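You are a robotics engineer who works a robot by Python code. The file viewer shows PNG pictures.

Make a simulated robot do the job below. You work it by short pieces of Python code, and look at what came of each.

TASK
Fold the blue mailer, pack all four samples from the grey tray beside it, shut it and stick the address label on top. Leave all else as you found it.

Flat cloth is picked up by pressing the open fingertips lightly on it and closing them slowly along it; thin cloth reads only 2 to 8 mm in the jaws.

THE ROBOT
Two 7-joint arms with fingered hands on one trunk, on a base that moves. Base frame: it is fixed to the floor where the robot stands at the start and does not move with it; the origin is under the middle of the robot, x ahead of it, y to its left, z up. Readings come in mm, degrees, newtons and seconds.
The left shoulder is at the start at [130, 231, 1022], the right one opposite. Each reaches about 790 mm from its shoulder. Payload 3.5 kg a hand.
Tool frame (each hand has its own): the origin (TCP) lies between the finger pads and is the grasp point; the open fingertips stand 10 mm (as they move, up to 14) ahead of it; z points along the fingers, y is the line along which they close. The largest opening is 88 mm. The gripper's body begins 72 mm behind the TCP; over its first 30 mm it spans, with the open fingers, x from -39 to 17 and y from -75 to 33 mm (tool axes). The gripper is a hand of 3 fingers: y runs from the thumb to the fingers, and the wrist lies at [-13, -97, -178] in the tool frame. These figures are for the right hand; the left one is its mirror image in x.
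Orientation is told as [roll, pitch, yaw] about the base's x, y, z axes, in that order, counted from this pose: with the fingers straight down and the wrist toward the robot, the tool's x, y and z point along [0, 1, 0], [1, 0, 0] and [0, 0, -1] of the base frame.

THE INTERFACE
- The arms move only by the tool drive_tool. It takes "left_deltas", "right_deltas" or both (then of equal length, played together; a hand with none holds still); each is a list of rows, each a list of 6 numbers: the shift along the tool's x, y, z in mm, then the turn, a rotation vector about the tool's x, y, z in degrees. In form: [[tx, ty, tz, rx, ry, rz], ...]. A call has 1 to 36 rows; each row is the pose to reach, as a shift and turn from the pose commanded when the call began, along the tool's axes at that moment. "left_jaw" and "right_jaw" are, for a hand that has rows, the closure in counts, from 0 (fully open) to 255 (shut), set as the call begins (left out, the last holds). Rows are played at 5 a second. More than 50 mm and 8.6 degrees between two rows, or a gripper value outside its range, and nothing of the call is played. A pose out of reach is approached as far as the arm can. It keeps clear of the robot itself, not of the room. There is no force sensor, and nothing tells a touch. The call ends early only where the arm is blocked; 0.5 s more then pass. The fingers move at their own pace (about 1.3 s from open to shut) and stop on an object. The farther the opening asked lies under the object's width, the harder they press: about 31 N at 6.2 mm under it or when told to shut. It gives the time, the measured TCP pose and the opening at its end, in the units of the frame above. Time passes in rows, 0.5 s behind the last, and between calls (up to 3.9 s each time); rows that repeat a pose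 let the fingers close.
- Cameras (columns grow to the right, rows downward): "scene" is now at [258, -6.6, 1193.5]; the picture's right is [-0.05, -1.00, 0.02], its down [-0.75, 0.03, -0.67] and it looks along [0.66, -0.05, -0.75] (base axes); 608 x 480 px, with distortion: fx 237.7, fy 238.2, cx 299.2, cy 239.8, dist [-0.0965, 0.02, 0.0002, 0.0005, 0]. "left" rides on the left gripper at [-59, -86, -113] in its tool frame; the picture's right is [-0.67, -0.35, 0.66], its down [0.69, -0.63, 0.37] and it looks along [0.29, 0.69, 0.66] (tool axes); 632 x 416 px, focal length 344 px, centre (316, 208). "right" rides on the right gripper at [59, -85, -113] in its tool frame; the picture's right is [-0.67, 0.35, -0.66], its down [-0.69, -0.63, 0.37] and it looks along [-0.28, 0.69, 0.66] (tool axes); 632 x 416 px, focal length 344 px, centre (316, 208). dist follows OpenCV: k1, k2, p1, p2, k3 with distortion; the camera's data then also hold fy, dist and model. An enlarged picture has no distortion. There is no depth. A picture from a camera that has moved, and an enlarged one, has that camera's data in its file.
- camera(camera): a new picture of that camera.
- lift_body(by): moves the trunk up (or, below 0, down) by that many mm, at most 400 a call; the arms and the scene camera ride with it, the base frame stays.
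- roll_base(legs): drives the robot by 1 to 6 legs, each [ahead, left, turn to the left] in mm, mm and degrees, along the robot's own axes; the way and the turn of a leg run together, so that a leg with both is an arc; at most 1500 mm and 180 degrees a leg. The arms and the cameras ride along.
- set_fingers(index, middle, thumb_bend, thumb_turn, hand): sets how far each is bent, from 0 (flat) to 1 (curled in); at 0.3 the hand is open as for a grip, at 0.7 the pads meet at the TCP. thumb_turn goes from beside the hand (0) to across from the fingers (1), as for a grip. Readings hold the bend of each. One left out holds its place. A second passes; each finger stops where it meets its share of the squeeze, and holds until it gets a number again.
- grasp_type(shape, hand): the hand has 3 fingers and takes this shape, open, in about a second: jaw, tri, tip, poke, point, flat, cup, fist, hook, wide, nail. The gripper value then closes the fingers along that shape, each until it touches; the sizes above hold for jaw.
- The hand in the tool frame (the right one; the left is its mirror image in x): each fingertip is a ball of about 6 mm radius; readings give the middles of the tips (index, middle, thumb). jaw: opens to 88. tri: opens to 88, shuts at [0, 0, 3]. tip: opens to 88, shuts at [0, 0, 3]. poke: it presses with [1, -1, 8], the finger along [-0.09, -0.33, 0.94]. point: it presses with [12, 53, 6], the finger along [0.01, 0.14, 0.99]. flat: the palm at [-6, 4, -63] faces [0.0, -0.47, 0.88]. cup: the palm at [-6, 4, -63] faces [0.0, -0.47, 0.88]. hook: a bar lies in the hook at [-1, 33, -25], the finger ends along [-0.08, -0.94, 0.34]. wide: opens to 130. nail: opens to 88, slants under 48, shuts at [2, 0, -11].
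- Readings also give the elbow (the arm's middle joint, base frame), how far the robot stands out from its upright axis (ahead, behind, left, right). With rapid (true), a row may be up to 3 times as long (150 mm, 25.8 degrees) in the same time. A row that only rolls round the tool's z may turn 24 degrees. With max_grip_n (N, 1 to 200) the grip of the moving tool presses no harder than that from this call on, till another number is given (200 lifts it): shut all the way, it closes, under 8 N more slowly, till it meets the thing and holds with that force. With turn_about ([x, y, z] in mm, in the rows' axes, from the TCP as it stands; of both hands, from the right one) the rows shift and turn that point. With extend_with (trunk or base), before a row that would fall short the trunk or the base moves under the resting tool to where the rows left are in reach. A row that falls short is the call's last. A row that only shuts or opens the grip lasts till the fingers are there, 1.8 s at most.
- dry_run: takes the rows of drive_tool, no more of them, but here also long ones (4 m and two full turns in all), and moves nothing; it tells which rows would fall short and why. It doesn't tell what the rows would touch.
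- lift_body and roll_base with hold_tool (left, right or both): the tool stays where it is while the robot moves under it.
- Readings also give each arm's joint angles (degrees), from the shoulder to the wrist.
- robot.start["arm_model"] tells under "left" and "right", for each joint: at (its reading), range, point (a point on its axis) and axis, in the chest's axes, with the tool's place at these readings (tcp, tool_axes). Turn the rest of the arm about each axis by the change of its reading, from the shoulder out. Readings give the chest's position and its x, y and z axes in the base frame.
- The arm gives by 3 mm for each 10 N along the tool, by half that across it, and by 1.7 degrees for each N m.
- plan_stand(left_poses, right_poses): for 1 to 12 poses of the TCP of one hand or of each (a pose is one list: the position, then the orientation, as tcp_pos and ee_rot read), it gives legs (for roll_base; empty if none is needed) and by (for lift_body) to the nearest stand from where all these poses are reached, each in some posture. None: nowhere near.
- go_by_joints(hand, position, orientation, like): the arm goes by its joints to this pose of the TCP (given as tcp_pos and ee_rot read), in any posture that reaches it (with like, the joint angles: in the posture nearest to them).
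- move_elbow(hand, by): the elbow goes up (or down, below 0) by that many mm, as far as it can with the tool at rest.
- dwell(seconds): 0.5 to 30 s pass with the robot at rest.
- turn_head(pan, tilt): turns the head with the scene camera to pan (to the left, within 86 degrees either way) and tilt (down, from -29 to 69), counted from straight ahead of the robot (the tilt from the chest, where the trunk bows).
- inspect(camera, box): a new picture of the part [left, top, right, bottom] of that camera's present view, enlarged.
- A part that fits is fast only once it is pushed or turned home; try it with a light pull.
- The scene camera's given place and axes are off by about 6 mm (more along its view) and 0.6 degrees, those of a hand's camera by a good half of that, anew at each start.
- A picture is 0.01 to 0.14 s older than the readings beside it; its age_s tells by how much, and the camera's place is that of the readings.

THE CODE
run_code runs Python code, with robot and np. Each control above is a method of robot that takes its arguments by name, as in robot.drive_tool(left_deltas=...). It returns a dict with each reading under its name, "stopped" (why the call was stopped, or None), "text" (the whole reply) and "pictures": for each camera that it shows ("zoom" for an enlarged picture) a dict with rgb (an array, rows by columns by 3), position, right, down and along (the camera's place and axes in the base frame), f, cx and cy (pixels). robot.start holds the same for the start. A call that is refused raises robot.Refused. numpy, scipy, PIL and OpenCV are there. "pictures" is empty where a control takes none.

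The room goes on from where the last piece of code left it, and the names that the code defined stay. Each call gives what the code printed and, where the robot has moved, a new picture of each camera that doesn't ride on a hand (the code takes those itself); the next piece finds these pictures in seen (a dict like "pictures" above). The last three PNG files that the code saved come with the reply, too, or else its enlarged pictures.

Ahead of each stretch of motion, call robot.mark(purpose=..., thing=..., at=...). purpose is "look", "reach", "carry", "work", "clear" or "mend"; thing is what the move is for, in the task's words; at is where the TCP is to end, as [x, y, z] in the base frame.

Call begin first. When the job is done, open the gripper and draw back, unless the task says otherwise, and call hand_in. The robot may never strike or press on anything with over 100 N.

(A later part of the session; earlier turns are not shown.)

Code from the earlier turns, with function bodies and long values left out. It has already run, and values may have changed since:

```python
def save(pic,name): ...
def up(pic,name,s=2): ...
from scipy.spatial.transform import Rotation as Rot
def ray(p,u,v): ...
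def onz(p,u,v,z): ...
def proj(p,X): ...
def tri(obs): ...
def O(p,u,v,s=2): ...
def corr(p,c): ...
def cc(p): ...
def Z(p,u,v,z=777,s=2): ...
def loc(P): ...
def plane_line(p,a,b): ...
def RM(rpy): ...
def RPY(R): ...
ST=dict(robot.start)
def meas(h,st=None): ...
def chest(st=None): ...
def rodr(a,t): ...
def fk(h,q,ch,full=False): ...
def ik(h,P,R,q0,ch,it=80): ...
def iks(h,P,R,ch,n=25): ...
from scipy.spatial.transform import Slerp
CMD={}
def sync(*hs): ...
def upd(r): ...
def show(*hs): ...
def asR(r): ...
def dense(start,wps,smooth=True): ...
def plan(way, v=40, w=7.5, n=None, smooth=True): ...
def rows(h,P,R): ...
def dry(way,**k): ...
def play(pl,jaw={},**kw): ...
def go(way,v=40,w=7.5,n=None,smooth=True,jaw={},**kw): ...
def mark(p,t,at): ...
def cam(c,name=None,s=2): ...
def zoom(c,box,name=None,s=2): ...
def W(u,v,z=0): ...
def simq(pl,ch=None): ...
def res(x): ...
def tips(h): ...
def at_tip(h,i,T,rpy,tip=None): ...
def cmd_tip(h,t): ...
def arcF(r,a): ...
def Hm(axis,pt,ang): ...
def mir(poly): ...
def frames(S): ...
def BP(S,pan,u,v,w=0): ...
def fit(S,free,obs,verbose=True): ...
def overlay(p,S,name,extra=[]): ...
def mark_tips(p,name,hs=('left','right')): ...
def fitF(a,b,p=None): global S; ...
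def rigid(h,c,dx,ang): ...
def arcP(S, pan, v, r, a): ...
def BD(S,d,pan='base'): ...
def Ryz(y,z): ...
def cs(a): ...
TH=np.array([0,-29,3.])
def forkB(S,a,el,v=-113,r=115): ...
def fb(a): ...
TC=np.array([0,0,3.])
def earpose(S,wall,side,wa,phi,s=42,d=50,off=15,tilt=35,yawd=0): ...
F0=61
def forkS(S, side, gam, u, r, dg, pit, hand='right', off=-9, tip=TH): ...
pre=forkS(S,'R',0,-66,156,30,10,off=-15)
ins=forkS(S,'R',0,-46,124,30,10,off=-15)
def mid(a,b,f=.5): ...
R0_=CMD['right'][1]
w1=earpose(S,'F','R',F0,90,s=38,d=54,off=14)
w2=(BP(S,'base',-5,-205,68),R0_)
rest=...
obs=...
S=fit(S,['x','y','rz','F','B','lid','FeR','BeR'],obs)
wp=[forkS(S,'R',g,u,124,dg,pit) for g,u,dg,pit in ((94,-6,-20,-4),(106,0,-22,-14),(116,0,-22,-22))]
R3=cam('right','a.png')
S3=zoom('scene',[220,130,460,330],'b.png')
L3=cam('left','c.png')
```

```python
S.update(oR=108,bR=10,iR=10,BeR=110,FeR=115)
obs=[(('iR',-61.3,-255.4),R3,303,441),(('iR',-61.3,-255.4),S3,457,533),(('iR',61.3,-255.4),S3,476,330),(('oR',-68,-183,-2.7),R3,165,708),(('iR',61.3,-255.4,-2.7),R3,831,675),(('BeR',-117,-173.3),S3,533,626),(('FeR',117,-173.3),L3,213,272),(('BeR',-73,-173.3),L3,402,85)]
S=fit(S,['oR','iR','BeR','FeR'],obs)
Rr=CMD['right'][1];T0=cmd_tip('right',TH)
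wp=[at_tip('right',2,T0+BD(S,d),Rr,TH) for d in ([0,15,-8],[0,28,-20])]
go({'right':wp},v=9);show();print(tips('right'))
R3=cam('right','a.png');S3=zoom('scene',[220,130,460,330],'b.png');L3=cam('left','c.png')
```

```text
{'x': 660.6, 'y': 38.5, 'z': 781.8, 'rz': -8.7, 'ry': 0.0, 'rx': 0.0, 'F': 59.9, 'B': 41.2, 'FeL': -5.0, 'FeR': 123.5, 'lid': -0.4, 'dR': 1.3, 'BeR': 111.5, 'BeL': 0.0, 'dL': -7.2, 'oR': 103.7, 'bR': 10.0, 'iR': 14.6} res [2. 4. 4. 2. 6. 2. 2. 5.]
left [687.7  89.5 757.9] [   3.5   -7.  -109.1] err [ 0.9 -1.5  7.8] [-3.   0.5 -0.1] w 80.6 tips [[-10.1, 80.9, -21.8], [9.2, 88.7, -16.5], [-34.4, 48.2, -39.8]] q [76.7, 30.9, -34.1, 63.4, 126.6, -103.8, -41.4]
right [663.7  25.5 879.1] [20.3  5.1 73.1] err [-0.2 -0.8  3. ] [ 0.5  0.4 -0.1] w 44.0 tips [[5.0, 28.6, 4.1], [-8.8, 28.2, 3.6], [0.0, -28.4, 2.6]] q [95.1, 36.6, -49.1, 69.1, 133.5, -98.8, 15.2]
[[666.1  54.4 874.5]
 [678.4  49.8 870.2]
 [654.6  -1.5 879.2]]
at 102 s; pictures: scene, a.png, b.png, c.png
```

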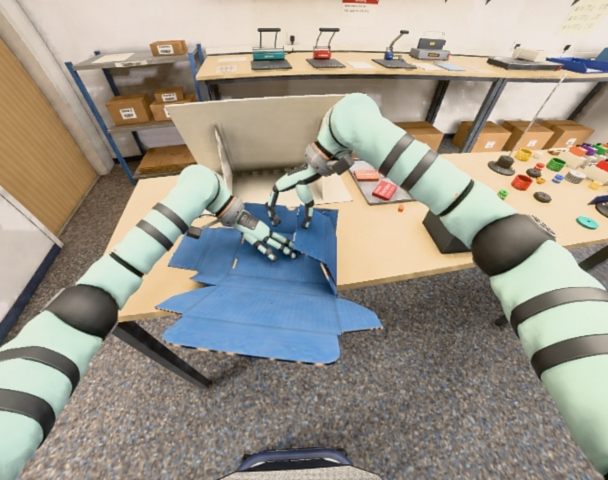

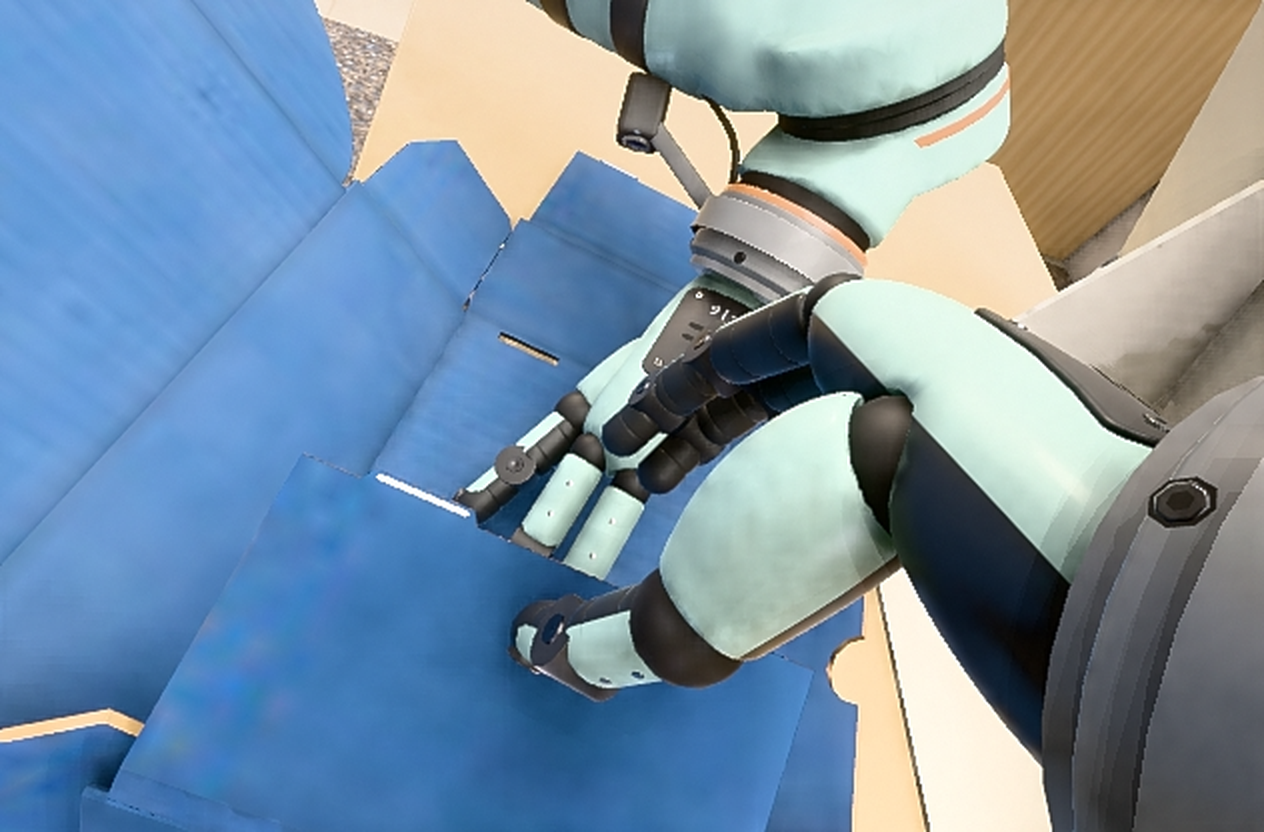

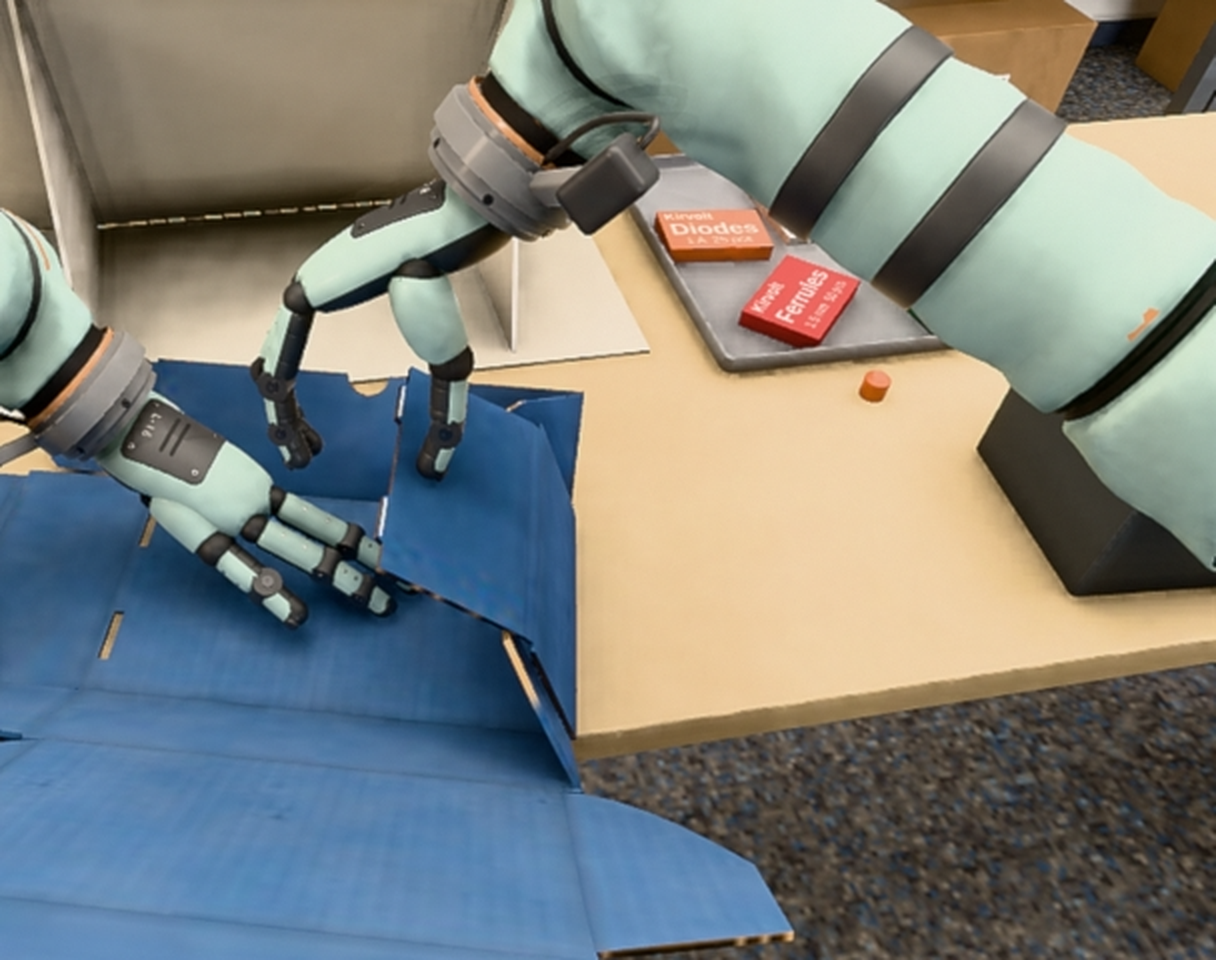

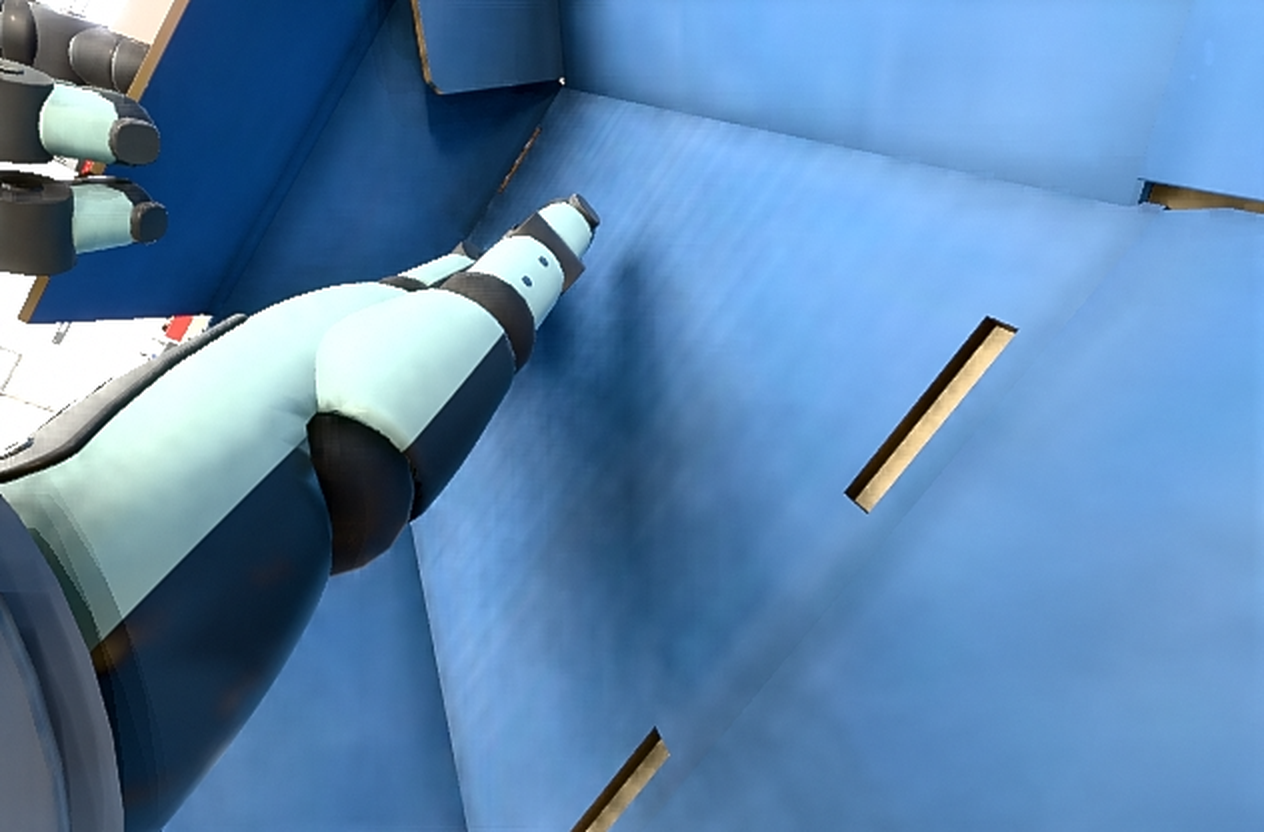

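```python
S.update(oR=88,bR=8,iR=8,BeR=88,FeR=88,z=781)
def flap_pinch(S,u=0,v=243,dg=-22,w=-1.35):
    c,s=cs(dg);return at_tip('right',0,BP(S,'iR',u,-v,w),Ryz(BD(S,[0,0,1],'iR'),BD(S,[s,c,0],'iR')),TC)
g=flap_pinch(S)
mark('work','blue mailer: pinch the right side flap',g[0])
T1=dict(S,oR=98,bR=12,iR=12);g1=flap_pinch(T1,w=16)
go({'right':[g1,flap_pinch(S,w=12)]},v=14)
go({'right':[g]},n=4,jaw={'right':255});show('right')
PL,RL=CMD['left']
mark('clear','blue mailer: left hand out of the box',PL+[-25,60,150])
go({'left':[(PL+[-2,4,30],None),(PL+[-25,60,150],[0,0,-75])]},v=[12,35])
upd(robot.grasp_type(shape='jaw',hand='left'));show()
R3=cam('right','a.png');S3=zoom('scene',[160,130,440,370],'b.png')
```

```text
right [644.6 -64.3 909.5] [21.9 13.7 81.3] err [-1.4 -0.4  0.6] [ 0.3 -0.1  0. ] w 3.7 tips [[3.5, -4.6, 0.7], [-10.4, -2.6, -0.3], [-0.5, -12.8, 1.7]] q [98.7, 46.3, -52.5, 70.6, 151.3, -118.0, 18.2]
left [661.9 149.6 899.4] [  0.    0.2 -75.1] err [ 0.1 -1.4 -0.7] [ 0.2  0.1 -0.1] w 81.1 tips [[-4.5, 50.4, 2.4], [10.2, 51.1, 3.2], [-8.0, -43.2, 2.9]] q [82.3, 53.3, -34.6, 93.6, 123.3, -98.0, 8.2]
right [646.2 -64.5 909.1] [22.  13.7 81.2] err [ 0.2 -0.6  0.2] [ 0.3 -0.  -0.1] w 0.0 tips [[4.1, -5.2, 0.8], [-8.9, -4.4, 1.1], [0.0, -14.0, 0.7]] q [98.7, 46.5, -52.4, 71.0, 151.3, -118.0, 18.3]
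at 110 s; pictures: scene, a.png, b.png
```

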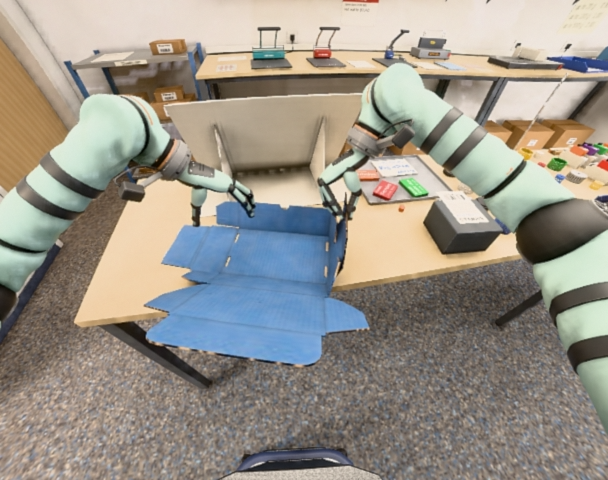

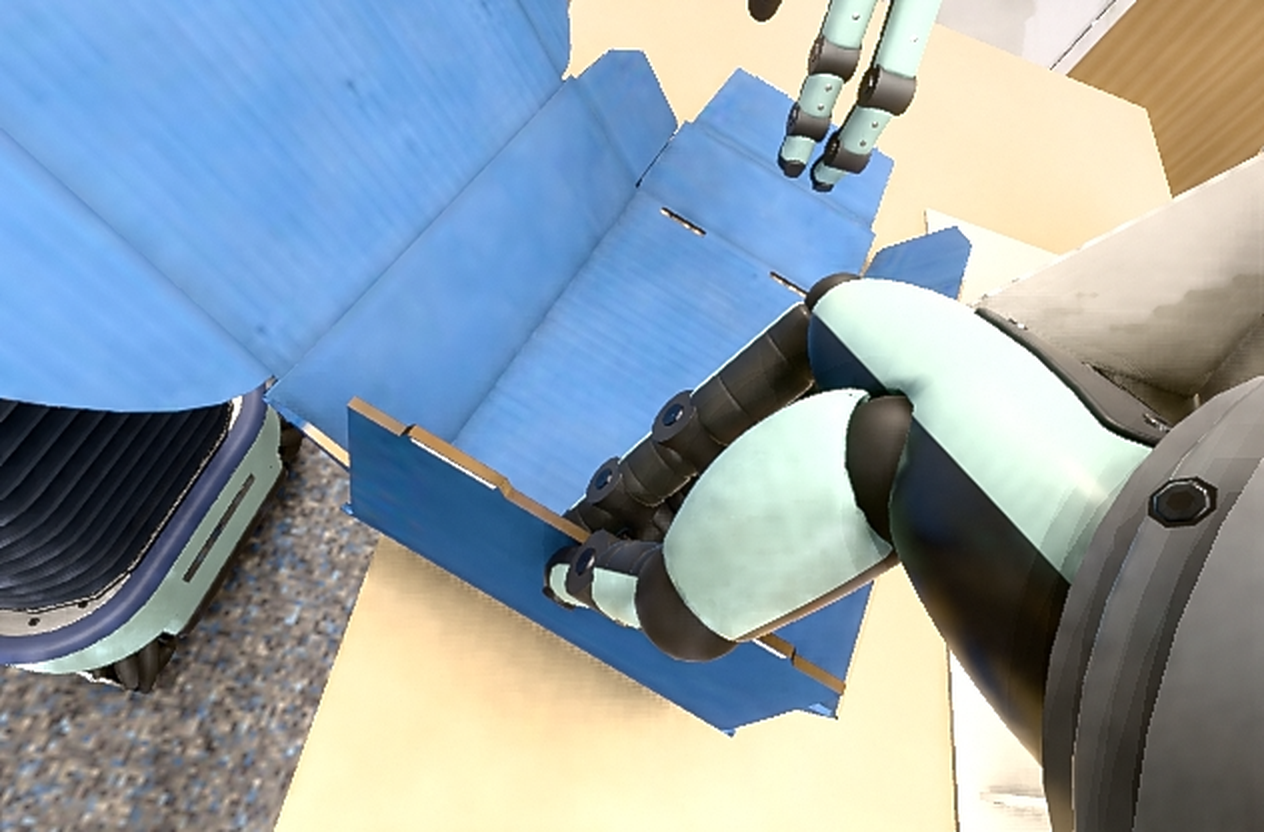

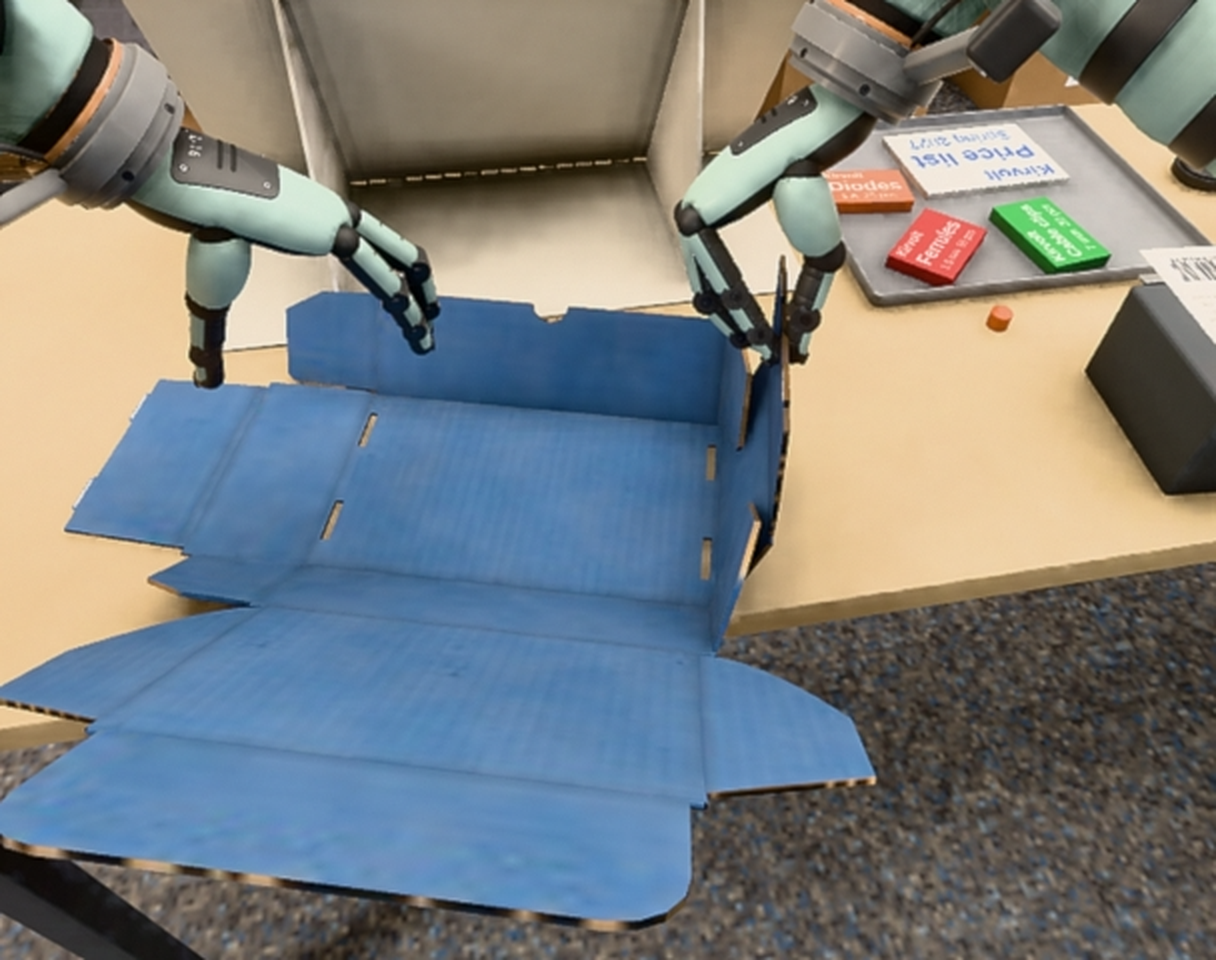

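```python
S.update(oR=75,BeR=80,FeR=80,y=55)
obs=[(('lid',-266.3,-103.2),S3,707,803),(('lid',-266.3,103.2),S3,86,730),(('dR',-238.3,-161.6),S3,876,779),(('BeL',-117,173.3),S3,149,578),(('F',134.8,11),S3,531,304),(('F',134.8,-11),S3,568,307),(('FeL',117,173.3),S3,287,310),(('iL',-61.3,255.4),S3,65,528),(('iL',61.3,255.4),S3,160,380),(('base',-49.2,109.7),S3,320,539),(('base',-49.2,-109.7),S3,711,579),(('base',49.2,-109.7),S3,715,445),
(('iR',-61.3,-255.4),R3,357,396),(('iR',61.3,-255.4,-2.7),R3,840,694),(('oR',-68,-183,-2.7),R3,342,508),(('oR',68,-183,-2.7),R3,833,716),(('oR',68,-115.2,-2.7),R3,731,736),(('iL',-61.3,255.4),R3,739,68),(('BeR',-73,-173.3),S3,750,504),(('FeR',73,-173.3),S3,738,447),(('iR',61.3,-255.4),S3,779,257)]
S=fit(S,['x','y','z','rz','rx','ry','F','B','oR','iR','BeR','FeR'],obs);overlay(R3,S,'a.png')
def Xpose(S,th,xb,yb,rz,zb=781.5,**k):
    T=dict(S,rx=0,ry=-th,rz=rz,x=0,y=0,z=0,**k);c=BP(T,'base',-66.5,0);T.update(x=xb-c[0],y=yb-c[1],z=zb-c[2]);return T
def carry(h,S0_,S1_,pan):
    M=frames(S1_)[pan]@np.linalg.inv(frames(S0_)[pan]);P,R=CMD[h];return (M[:3,:3]@P+M[:3,3],M[:3,:3]@R)
print(BP(S,'base',-66.5,0))
SG=dict(S)
seq=[Xpose(S,th,xb,48,rz) for th,xb,rz in ((14,602,-7),(28,614,-3),(41,628,0),(60,642,0),(75,648,0),(90,650,0))]
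wp=[carry('right',SG,T,'iR') for T in seq];print(wp[2][0],RPY(wp[2][1]),wp[-1][0],RPY(wp[-1][1]))
dry({'right':wp})
```

```text
{'x': 665.3, 'y': 54.4, 'z': 781.6, 'rz': -9.4, 'ry': -0.7, 'rx': -0.2, 'F': 59.0, 'B': 41.3, 'FeL': -5.0, 'FeR': 81.8, 'lid': -0.4, 'dR': 1.3, 'BeR': 76.3, 'BeL': 0.0, 'dL': -7.2, 'oR': 77.0, 'bR': 8.0, 'iR': 6.3} res [ 2.  3.  1.  2.  3.  2.  4.  3.  1.  1.  3.  1.  1.  3. 10. 97. 59.  3.
  1.  0.  4.]
[600.4  65.2 780.8]
[595.8 -72.3 921.7] [-19.2  10.9  81.5] [523.1 -72.3 849.2] [-67.5   0.9  76.2]
13 rows: right hand would fall short: row 10, 11, 12, 13 (row 10: joint 4 at its end (1 is at the shoulder); short by 7.0 mm and 3.0 degrees; the last pose is in reach with the trunk moved by 50.0 mm; with extend_with the robot looks for a place from which the rows are in reach)
right fingertips at the last pose, as now bent (base frame): [[519.0, -76.0, 846.0], [525.0, -76.0, 859.0], [519.0, -85.0, 849.0]]
at 112 s; pictures: scene, a.png
```

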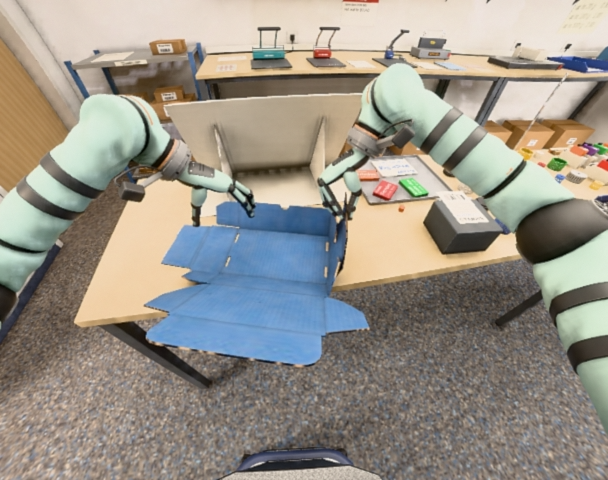

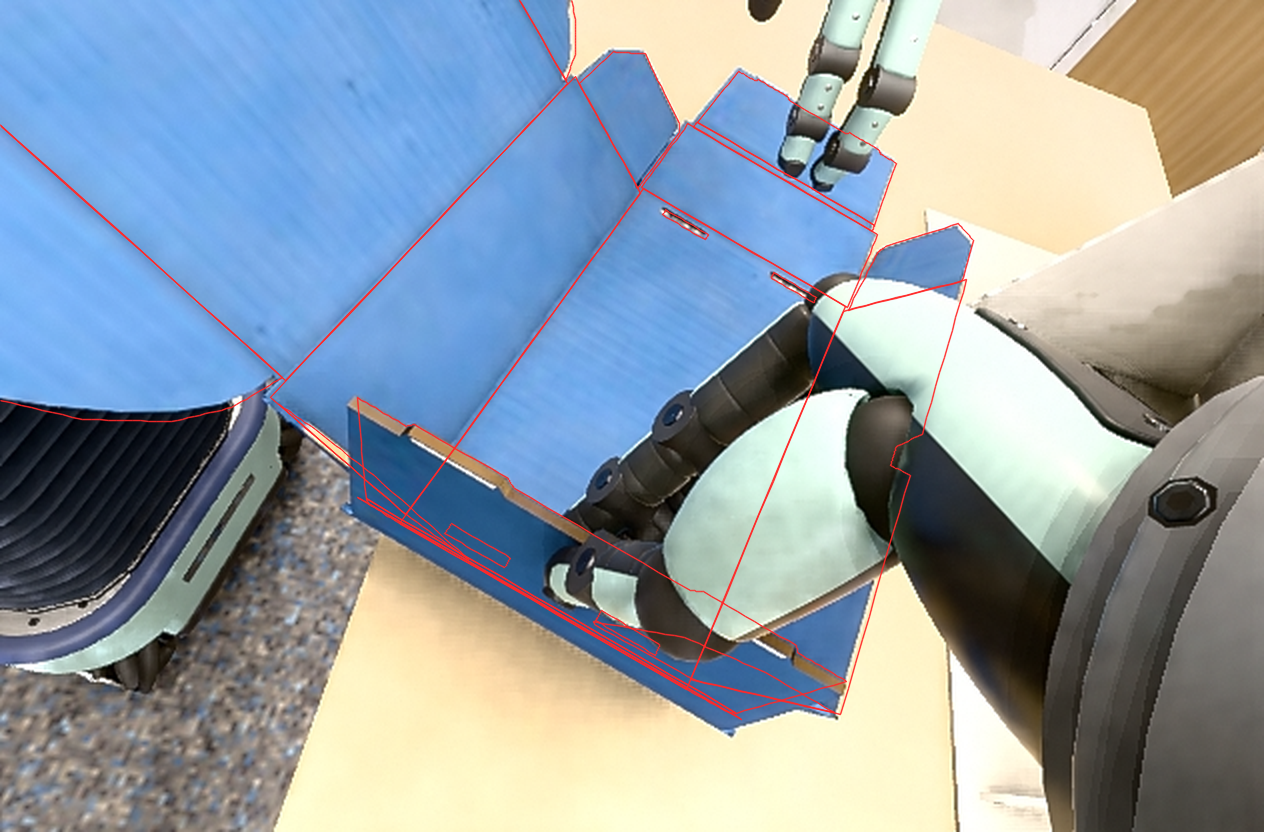

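```python
S.update(rx=0,ry=0);SG=dict(S)
seq=[Xpose(S,th,xb,52,rz,B=max(th,41.3),F=f) for th,xb,rz,f in ((14,603,-7,59),(28,616,-3,59),(41,632,0,59),(58,664,0,68),(74,690,0,80),(90,705,0,90))]
TP=np.array([2,31,3.])
def hookF(T,pitch,off=-10,s=42,v=15,yaw=-35): return at_tip('left',0,BP(T,'F',66.5+s,v,off),[0,pitch,yaw+T['rz']],TP)
wr=[carry('right',SG,T,'iR') for T in seq]
h0=hookF(seq[2],0,off=-22)
wl=[(CMD['left'][0]*.7+h0[0]*.3+[0,0,50],[0,0,-60]),(h0[0]+[-15,10,75],[0,0,-42]),(h0[0]+[0,0,55],h0[1])]+[hookF(T,p) for T,p in zip(seq[3:],(-10,-20,-30))]
print(h0[0],wl[-1][0],wr[-1][0])
dry({'right':wr,'left':wl})
```

```text
[719.1  83.  915.6] [639.1  81.5 910.2] [577.7 -67.9 847.7]
13 rows: right hand would fall short: row 12, 13 (row 12: joint 4 at its end (1 is at the shoulder); short by 5.0 mm and 3.0 degrees; the last pose is in reach with the trunk moved by 50.0 mm; with extend_with the robot looks for a place from which the rows are in reach)
left fingertips at the last pose, as now bent (base frame): [[671.0, 51.0, 931.0], [681.0, 62.0, 931.0], [603.0, 105.0, 883.0]]
right fingertips at the last pose, as now bent (base frame): [[574.0, -73.0, 845.0], [579.0, -72.0, 857.0], [573.0, -81.0, 848.0]]
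at 114 s; pictures: scene
```

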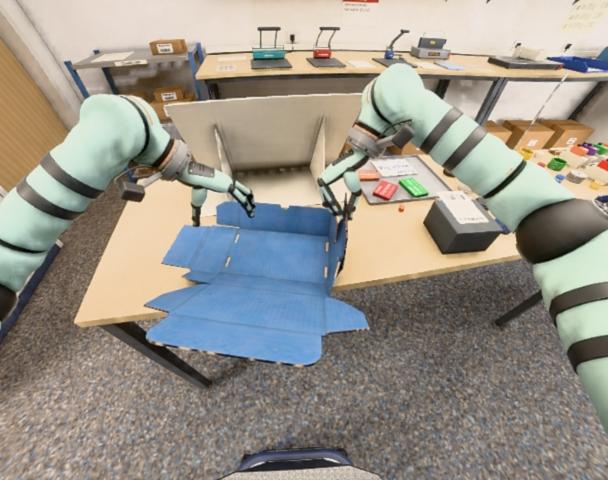

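```python
mark('work','blue mailer: make room to tip it',CMD['right'][0])
r=upd(robot.roll_base(legs=[[-80,0,0]],hold_tool='both'));show();print(ST['robot x, y, heading'])
sync()
wr=[carry('right',SG,T,'iR') for T in seq]
dry({'right':wr,'left':wl})
R3=cam('right');overlay(R3,S,'a.png')
```

```text
left [664.4 149.9 899.3] [  0.1   0.2 -75.1] err [ 2.6 -1.1 -0.8] [ 0.2 -0.  -0.1] w 79.5 tips [[-5.7, 48.9, 1.8], [10.2, 51.1, 3.2], [0.2, -50.3, 0.5]] q [89.3, 44.9, -35.9, 71.0, 122.6, -101.3, -3.2]
right [649.6 -63.8 909.4] [22.1 13.6 81.4] err [3.6 0.1 0.5] [0.4 0.  0.1] w 0.0 tips [[4.1, -5.2, 0.8], [-8.9, -4.4, 1.1], [0.0, -14.0, 0.7]] q [108.7, 30.4, -53.8, 29.9, 152.0, -130.2, 4.0]
[10.8, 34.5, -0.1]
13 rows: every row is in reach
left fingertips at the last pose, as now bent (base frame): [[670.0, 51.0, 933.0], [680.0, 62.0, 933.0], [602.0, 105.0, 884.0]]
right fingertips at the last pose, as now bent (base frame): [[573.0, -73.0, 848.0], [578.0, -73.0, 860.0], [572.0, -82.0, 851.0]]
at 117 s; pictures: scene, a.png
```

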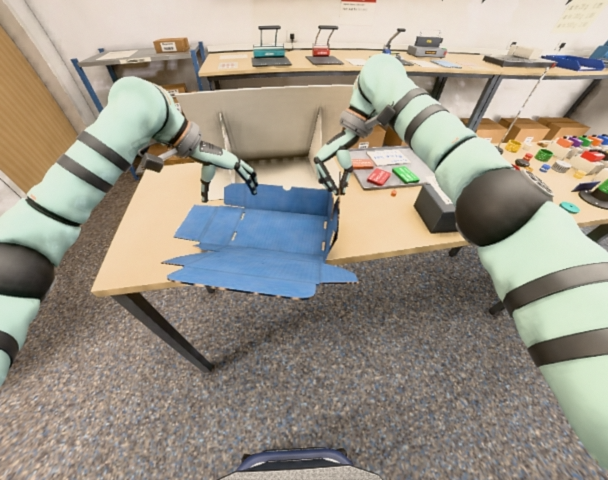

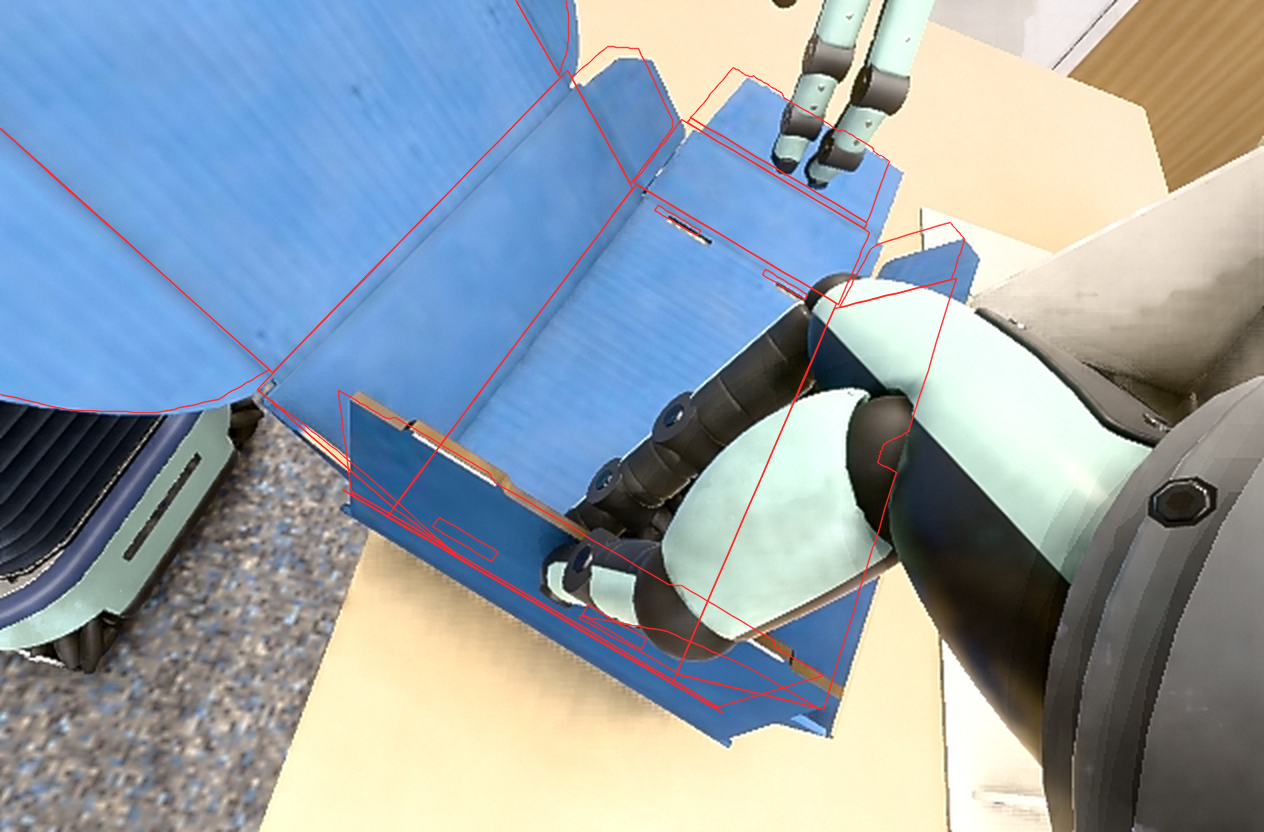

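```python
SG.update(x=SG['x']+5,y=SG['y']-2)
wr=[carry('right',SG,T,'iR') for T in seq]
mark('carry','blue mailer: tip it onto its near wall',wr[2][0])
go({'right':wr[:3],'left':wl[:3]},v=16,w=4.5,jaw={'left':112});show()
R3=cam('right');S3=zoom('scene',[160,120,420,340]);L3=cam('left')
overlay(R3,seq[2],'a.png');overlay(S3,seq[2],'b.png');overlay(L3,seq[2],'c.png')
```

```text
left [717.5  82.8 970. ] [ -0.2   0.  -35.1] err [-1.6 -0.2 -0.6] [-0.2  0.1 -0.1] w 47.7 tips [[-4.9, 29.7, 2.5], [9.2, 30.4, 3.1], [0.1, -31.1, 1.9]] q [106.2, 37.6, -47.7, 62.4, 100.6, -92.3, 37.7]
right [594.  -67.1 921.6] [-19.5  10.9  81.6] err [-2.7 -1.1  1.4] [-0.1  0.3 -0. ] w 0.0 tips [[4.1, -5.2, 0.8], [-9.2, -6.6, 1.4], [2.5, -13.5, 0.8]] q [91.1, 54.2, -42.8, 102.2, 112.9, -99.8, 5.9]
at 120 s; pictures: scene, a.png, b.png, c.png
```

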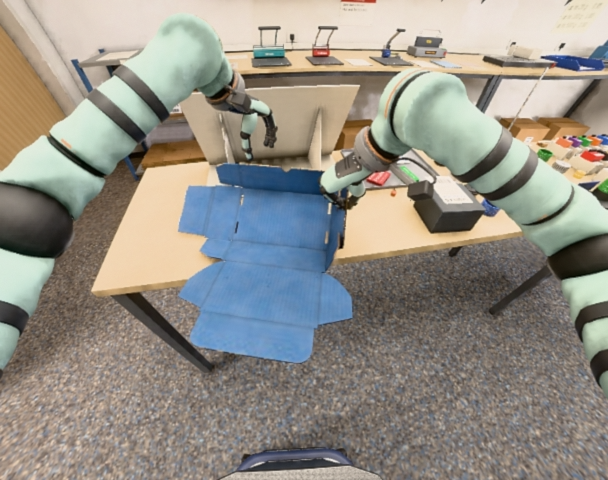

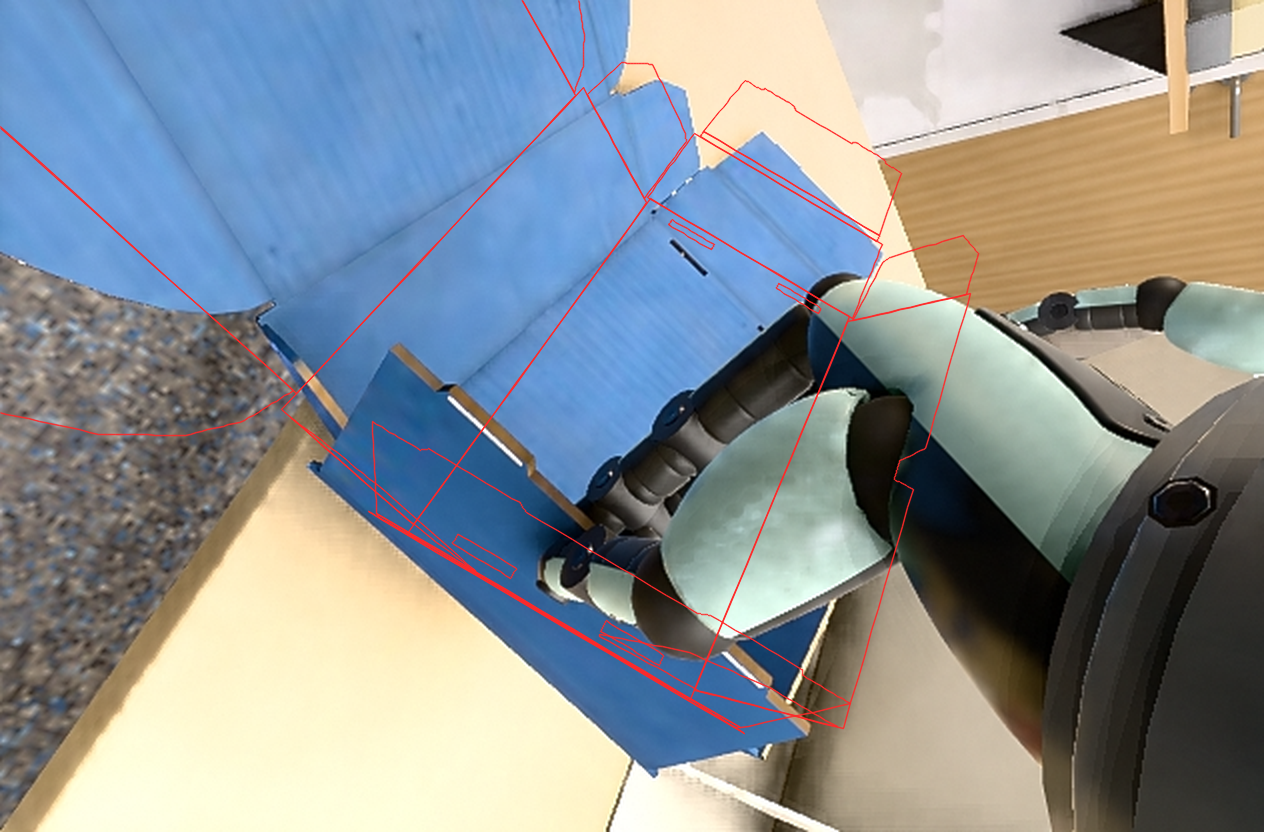

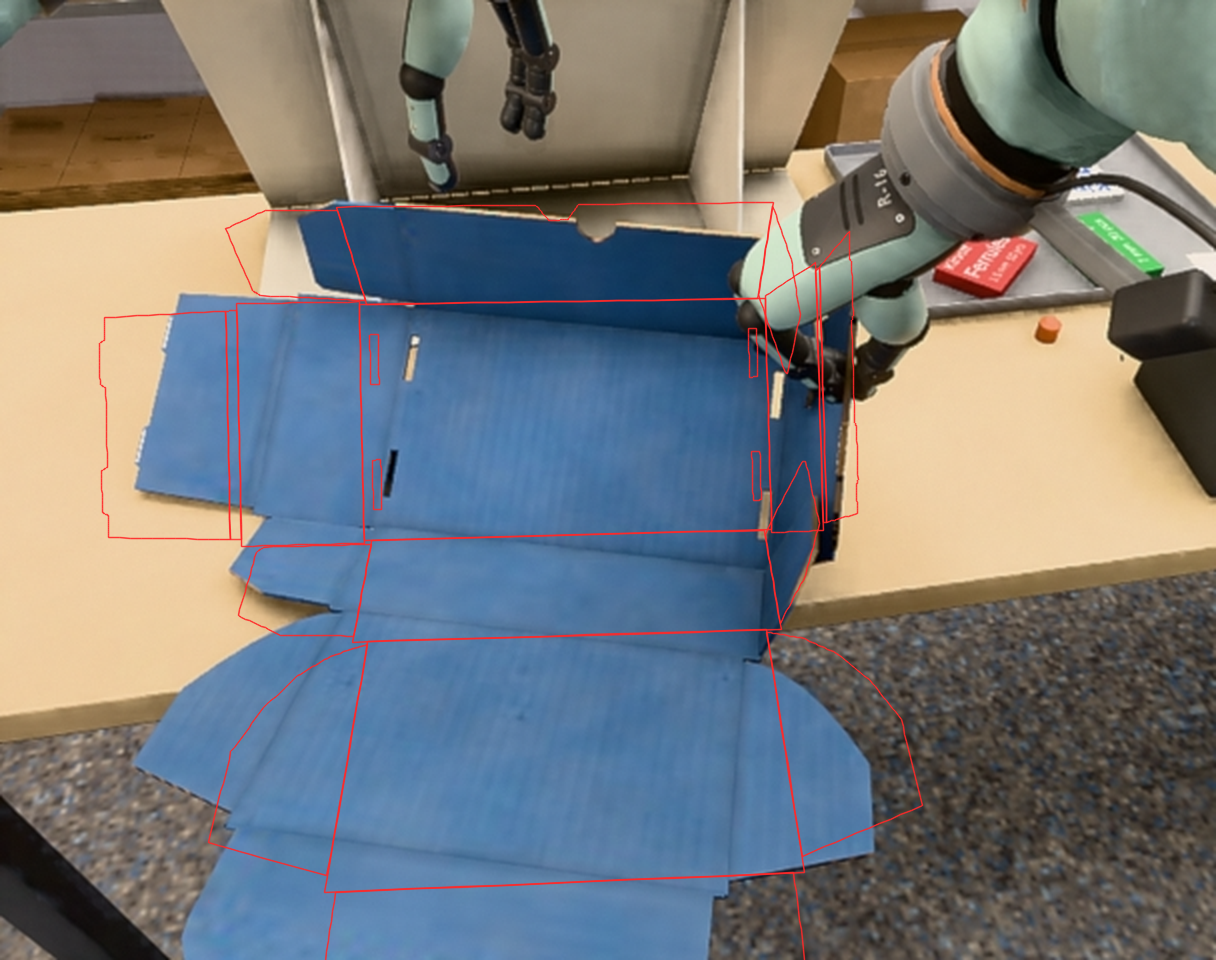

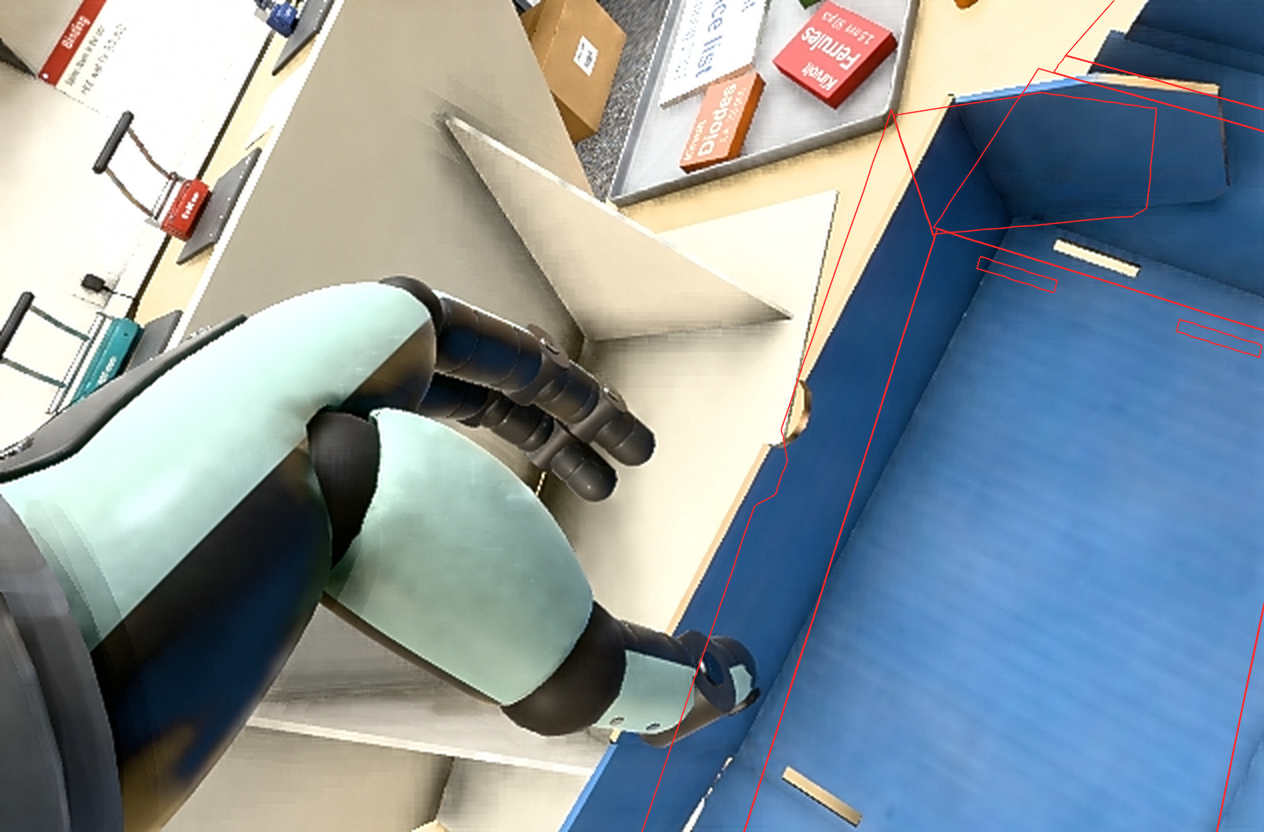

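```python
S=dict(seq[2],rz=-10,ry=-33)
obs=[(('lid',-266.3,-103.2),S3,728,895),(('lid',-266.3,103.2),S3,226,827),(('dR',-238.3,-161.6),S3,874,850),(('BeL',-117,173.3),S3,229,572),(('F',134.8,11),S3,577,224),(('F',134.8,-11),S3,616,227),(('iL',-61.3,255.4),S3,135,488),(('iL',61.3,255.4),S3,179,295),(('base',-49.2,109.7),S3,383,496),(('base',-49.2,-109.7),S3,766,539),(('base',49.2,-109.7),S3,784,373),(('B',-136.3,-111),S3,760,658),(('B',-136.3,111),S3,327,610),
(('iR',-61.3,-255.4),R3,399,342),(('oR',-68,-183,-2.7),R3,307,463),(('iL',-61.3,255.4),R3,763,131),(('B',-136.3,-111),R3,257,318),(('F',134.8,11),L3,771,447),(('F',134.8,-111),L3,953,102),(('base',49.2,-105),L3,1053,251),(('base',21.4,105),L3,861,811),(('FeR',73,-173.3),L3,1227,185)]
S=fit(S,['x','y','z','rz','rx','ry','F','B','oR','iR','FeR'],obs)
print(BP(S,'base',-66.5,-111),BP(S,'base',-66.5,111),BP(S,'iL',-61,255),BP(S,'B',-136,111),BP(S,'B',-136,-111))
print(np.linalg.inv(frames(S)['iR'])@np.r_[tips('right').mean(0),1])
overlay(S3,S,'b.png')
```

```text
{'x': 678.4, 'y': 42.7, 'z': 813.5, 'rz': -10.6, 'ry': -31.0, 'rx': 0.6, 'F': 59.5, 'B': 41.4, 'FeL': -5.0, 'FeR': 75.8, 'lid': -0.4, 'dR': 1.3, 'BeR': 76.3, 'BeL': 0.0, 'dL': -7.2, 'oR': 70.7, 'bR': 8.0, 'iR': 19.5} res [ 1.  2.  2.  1.  2.  2.  2.  2.  2.  3.  2.  4.  2.  1.  7.  1.  6.  2.
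  3.  5. 10.  6.]
[603.3 -55.  778.7] [642.5 161.2 780.5] [672.6 300.6 784.6] [575.9 173.2 793. ] [536.7 -43.1 791.1]
[   3.6 -247.2   -1.3    1. ]
at 120 s; pictures: b.png
```

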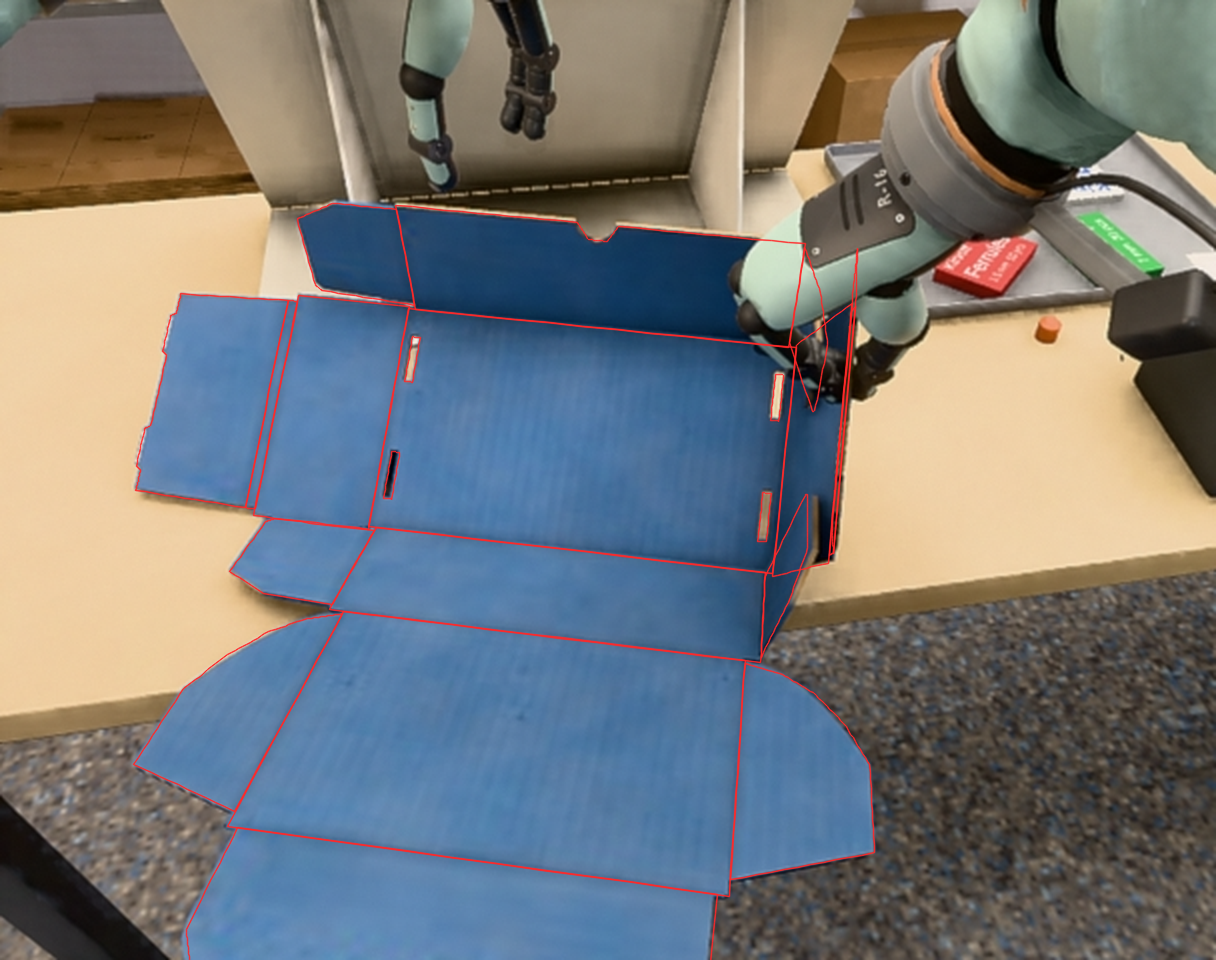

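```python
SG=dict(S)
T=Xpose(S,43,672,50,-4,zb=786)
g=carry('right',SG,T,'iR');P,R=CMD['right'];print(P,g[0],RPY(g[1]))
hh=hookF(T,0,off=-22);print(hh[0])
mark('carry','blue mailer: further onto the table',g[0])
go({'right':[(P+[1,0,7],R),g],'left':[(CMD['left'][0],None),(hh[0]+[-10,0,60],hh[1])]},v=[5,10],w=3);show()
R3=cam('right','a.png');S3=zoom('scene',[160,120,420,340],'b.png');L3=cam('left','c.png')
```

```text
[596.7 -66.  920.2] [629.8 -68.  923.6] [-32.   11.4  85.5]
[756.   75.2 924.1]
left [745.   75.1 982.5] [ -0.1  -0.1 -38.9] err [-1.  -0.1 -1.6] [-0.1 -0.   0.1] w 47.7 tips [[-4.9, 29.7, 2.5], [9.2, 30.4, 3.1], [0.1, -31.1, 1.9]] q [111.1, 30.9, -45.6, 45.4, 101.4, -91.3, 24.2]
right [626.  -68.5 924.6] [-32.3  11.6  85.5] err [-3.8 -0.5  1. ] [-0.2 -0.2  0.1] w 0.0 tips [[4.1, -5.2, 0.8], [-8.7, -5.7, -0.2], [2.5, -13.5, 0.8]] q [87.5, 52.9, -39.4, 103.3, 101.5, -95.3, -6.4]
at 122 s; pictures: scene, a.png, b.png, c.png
```

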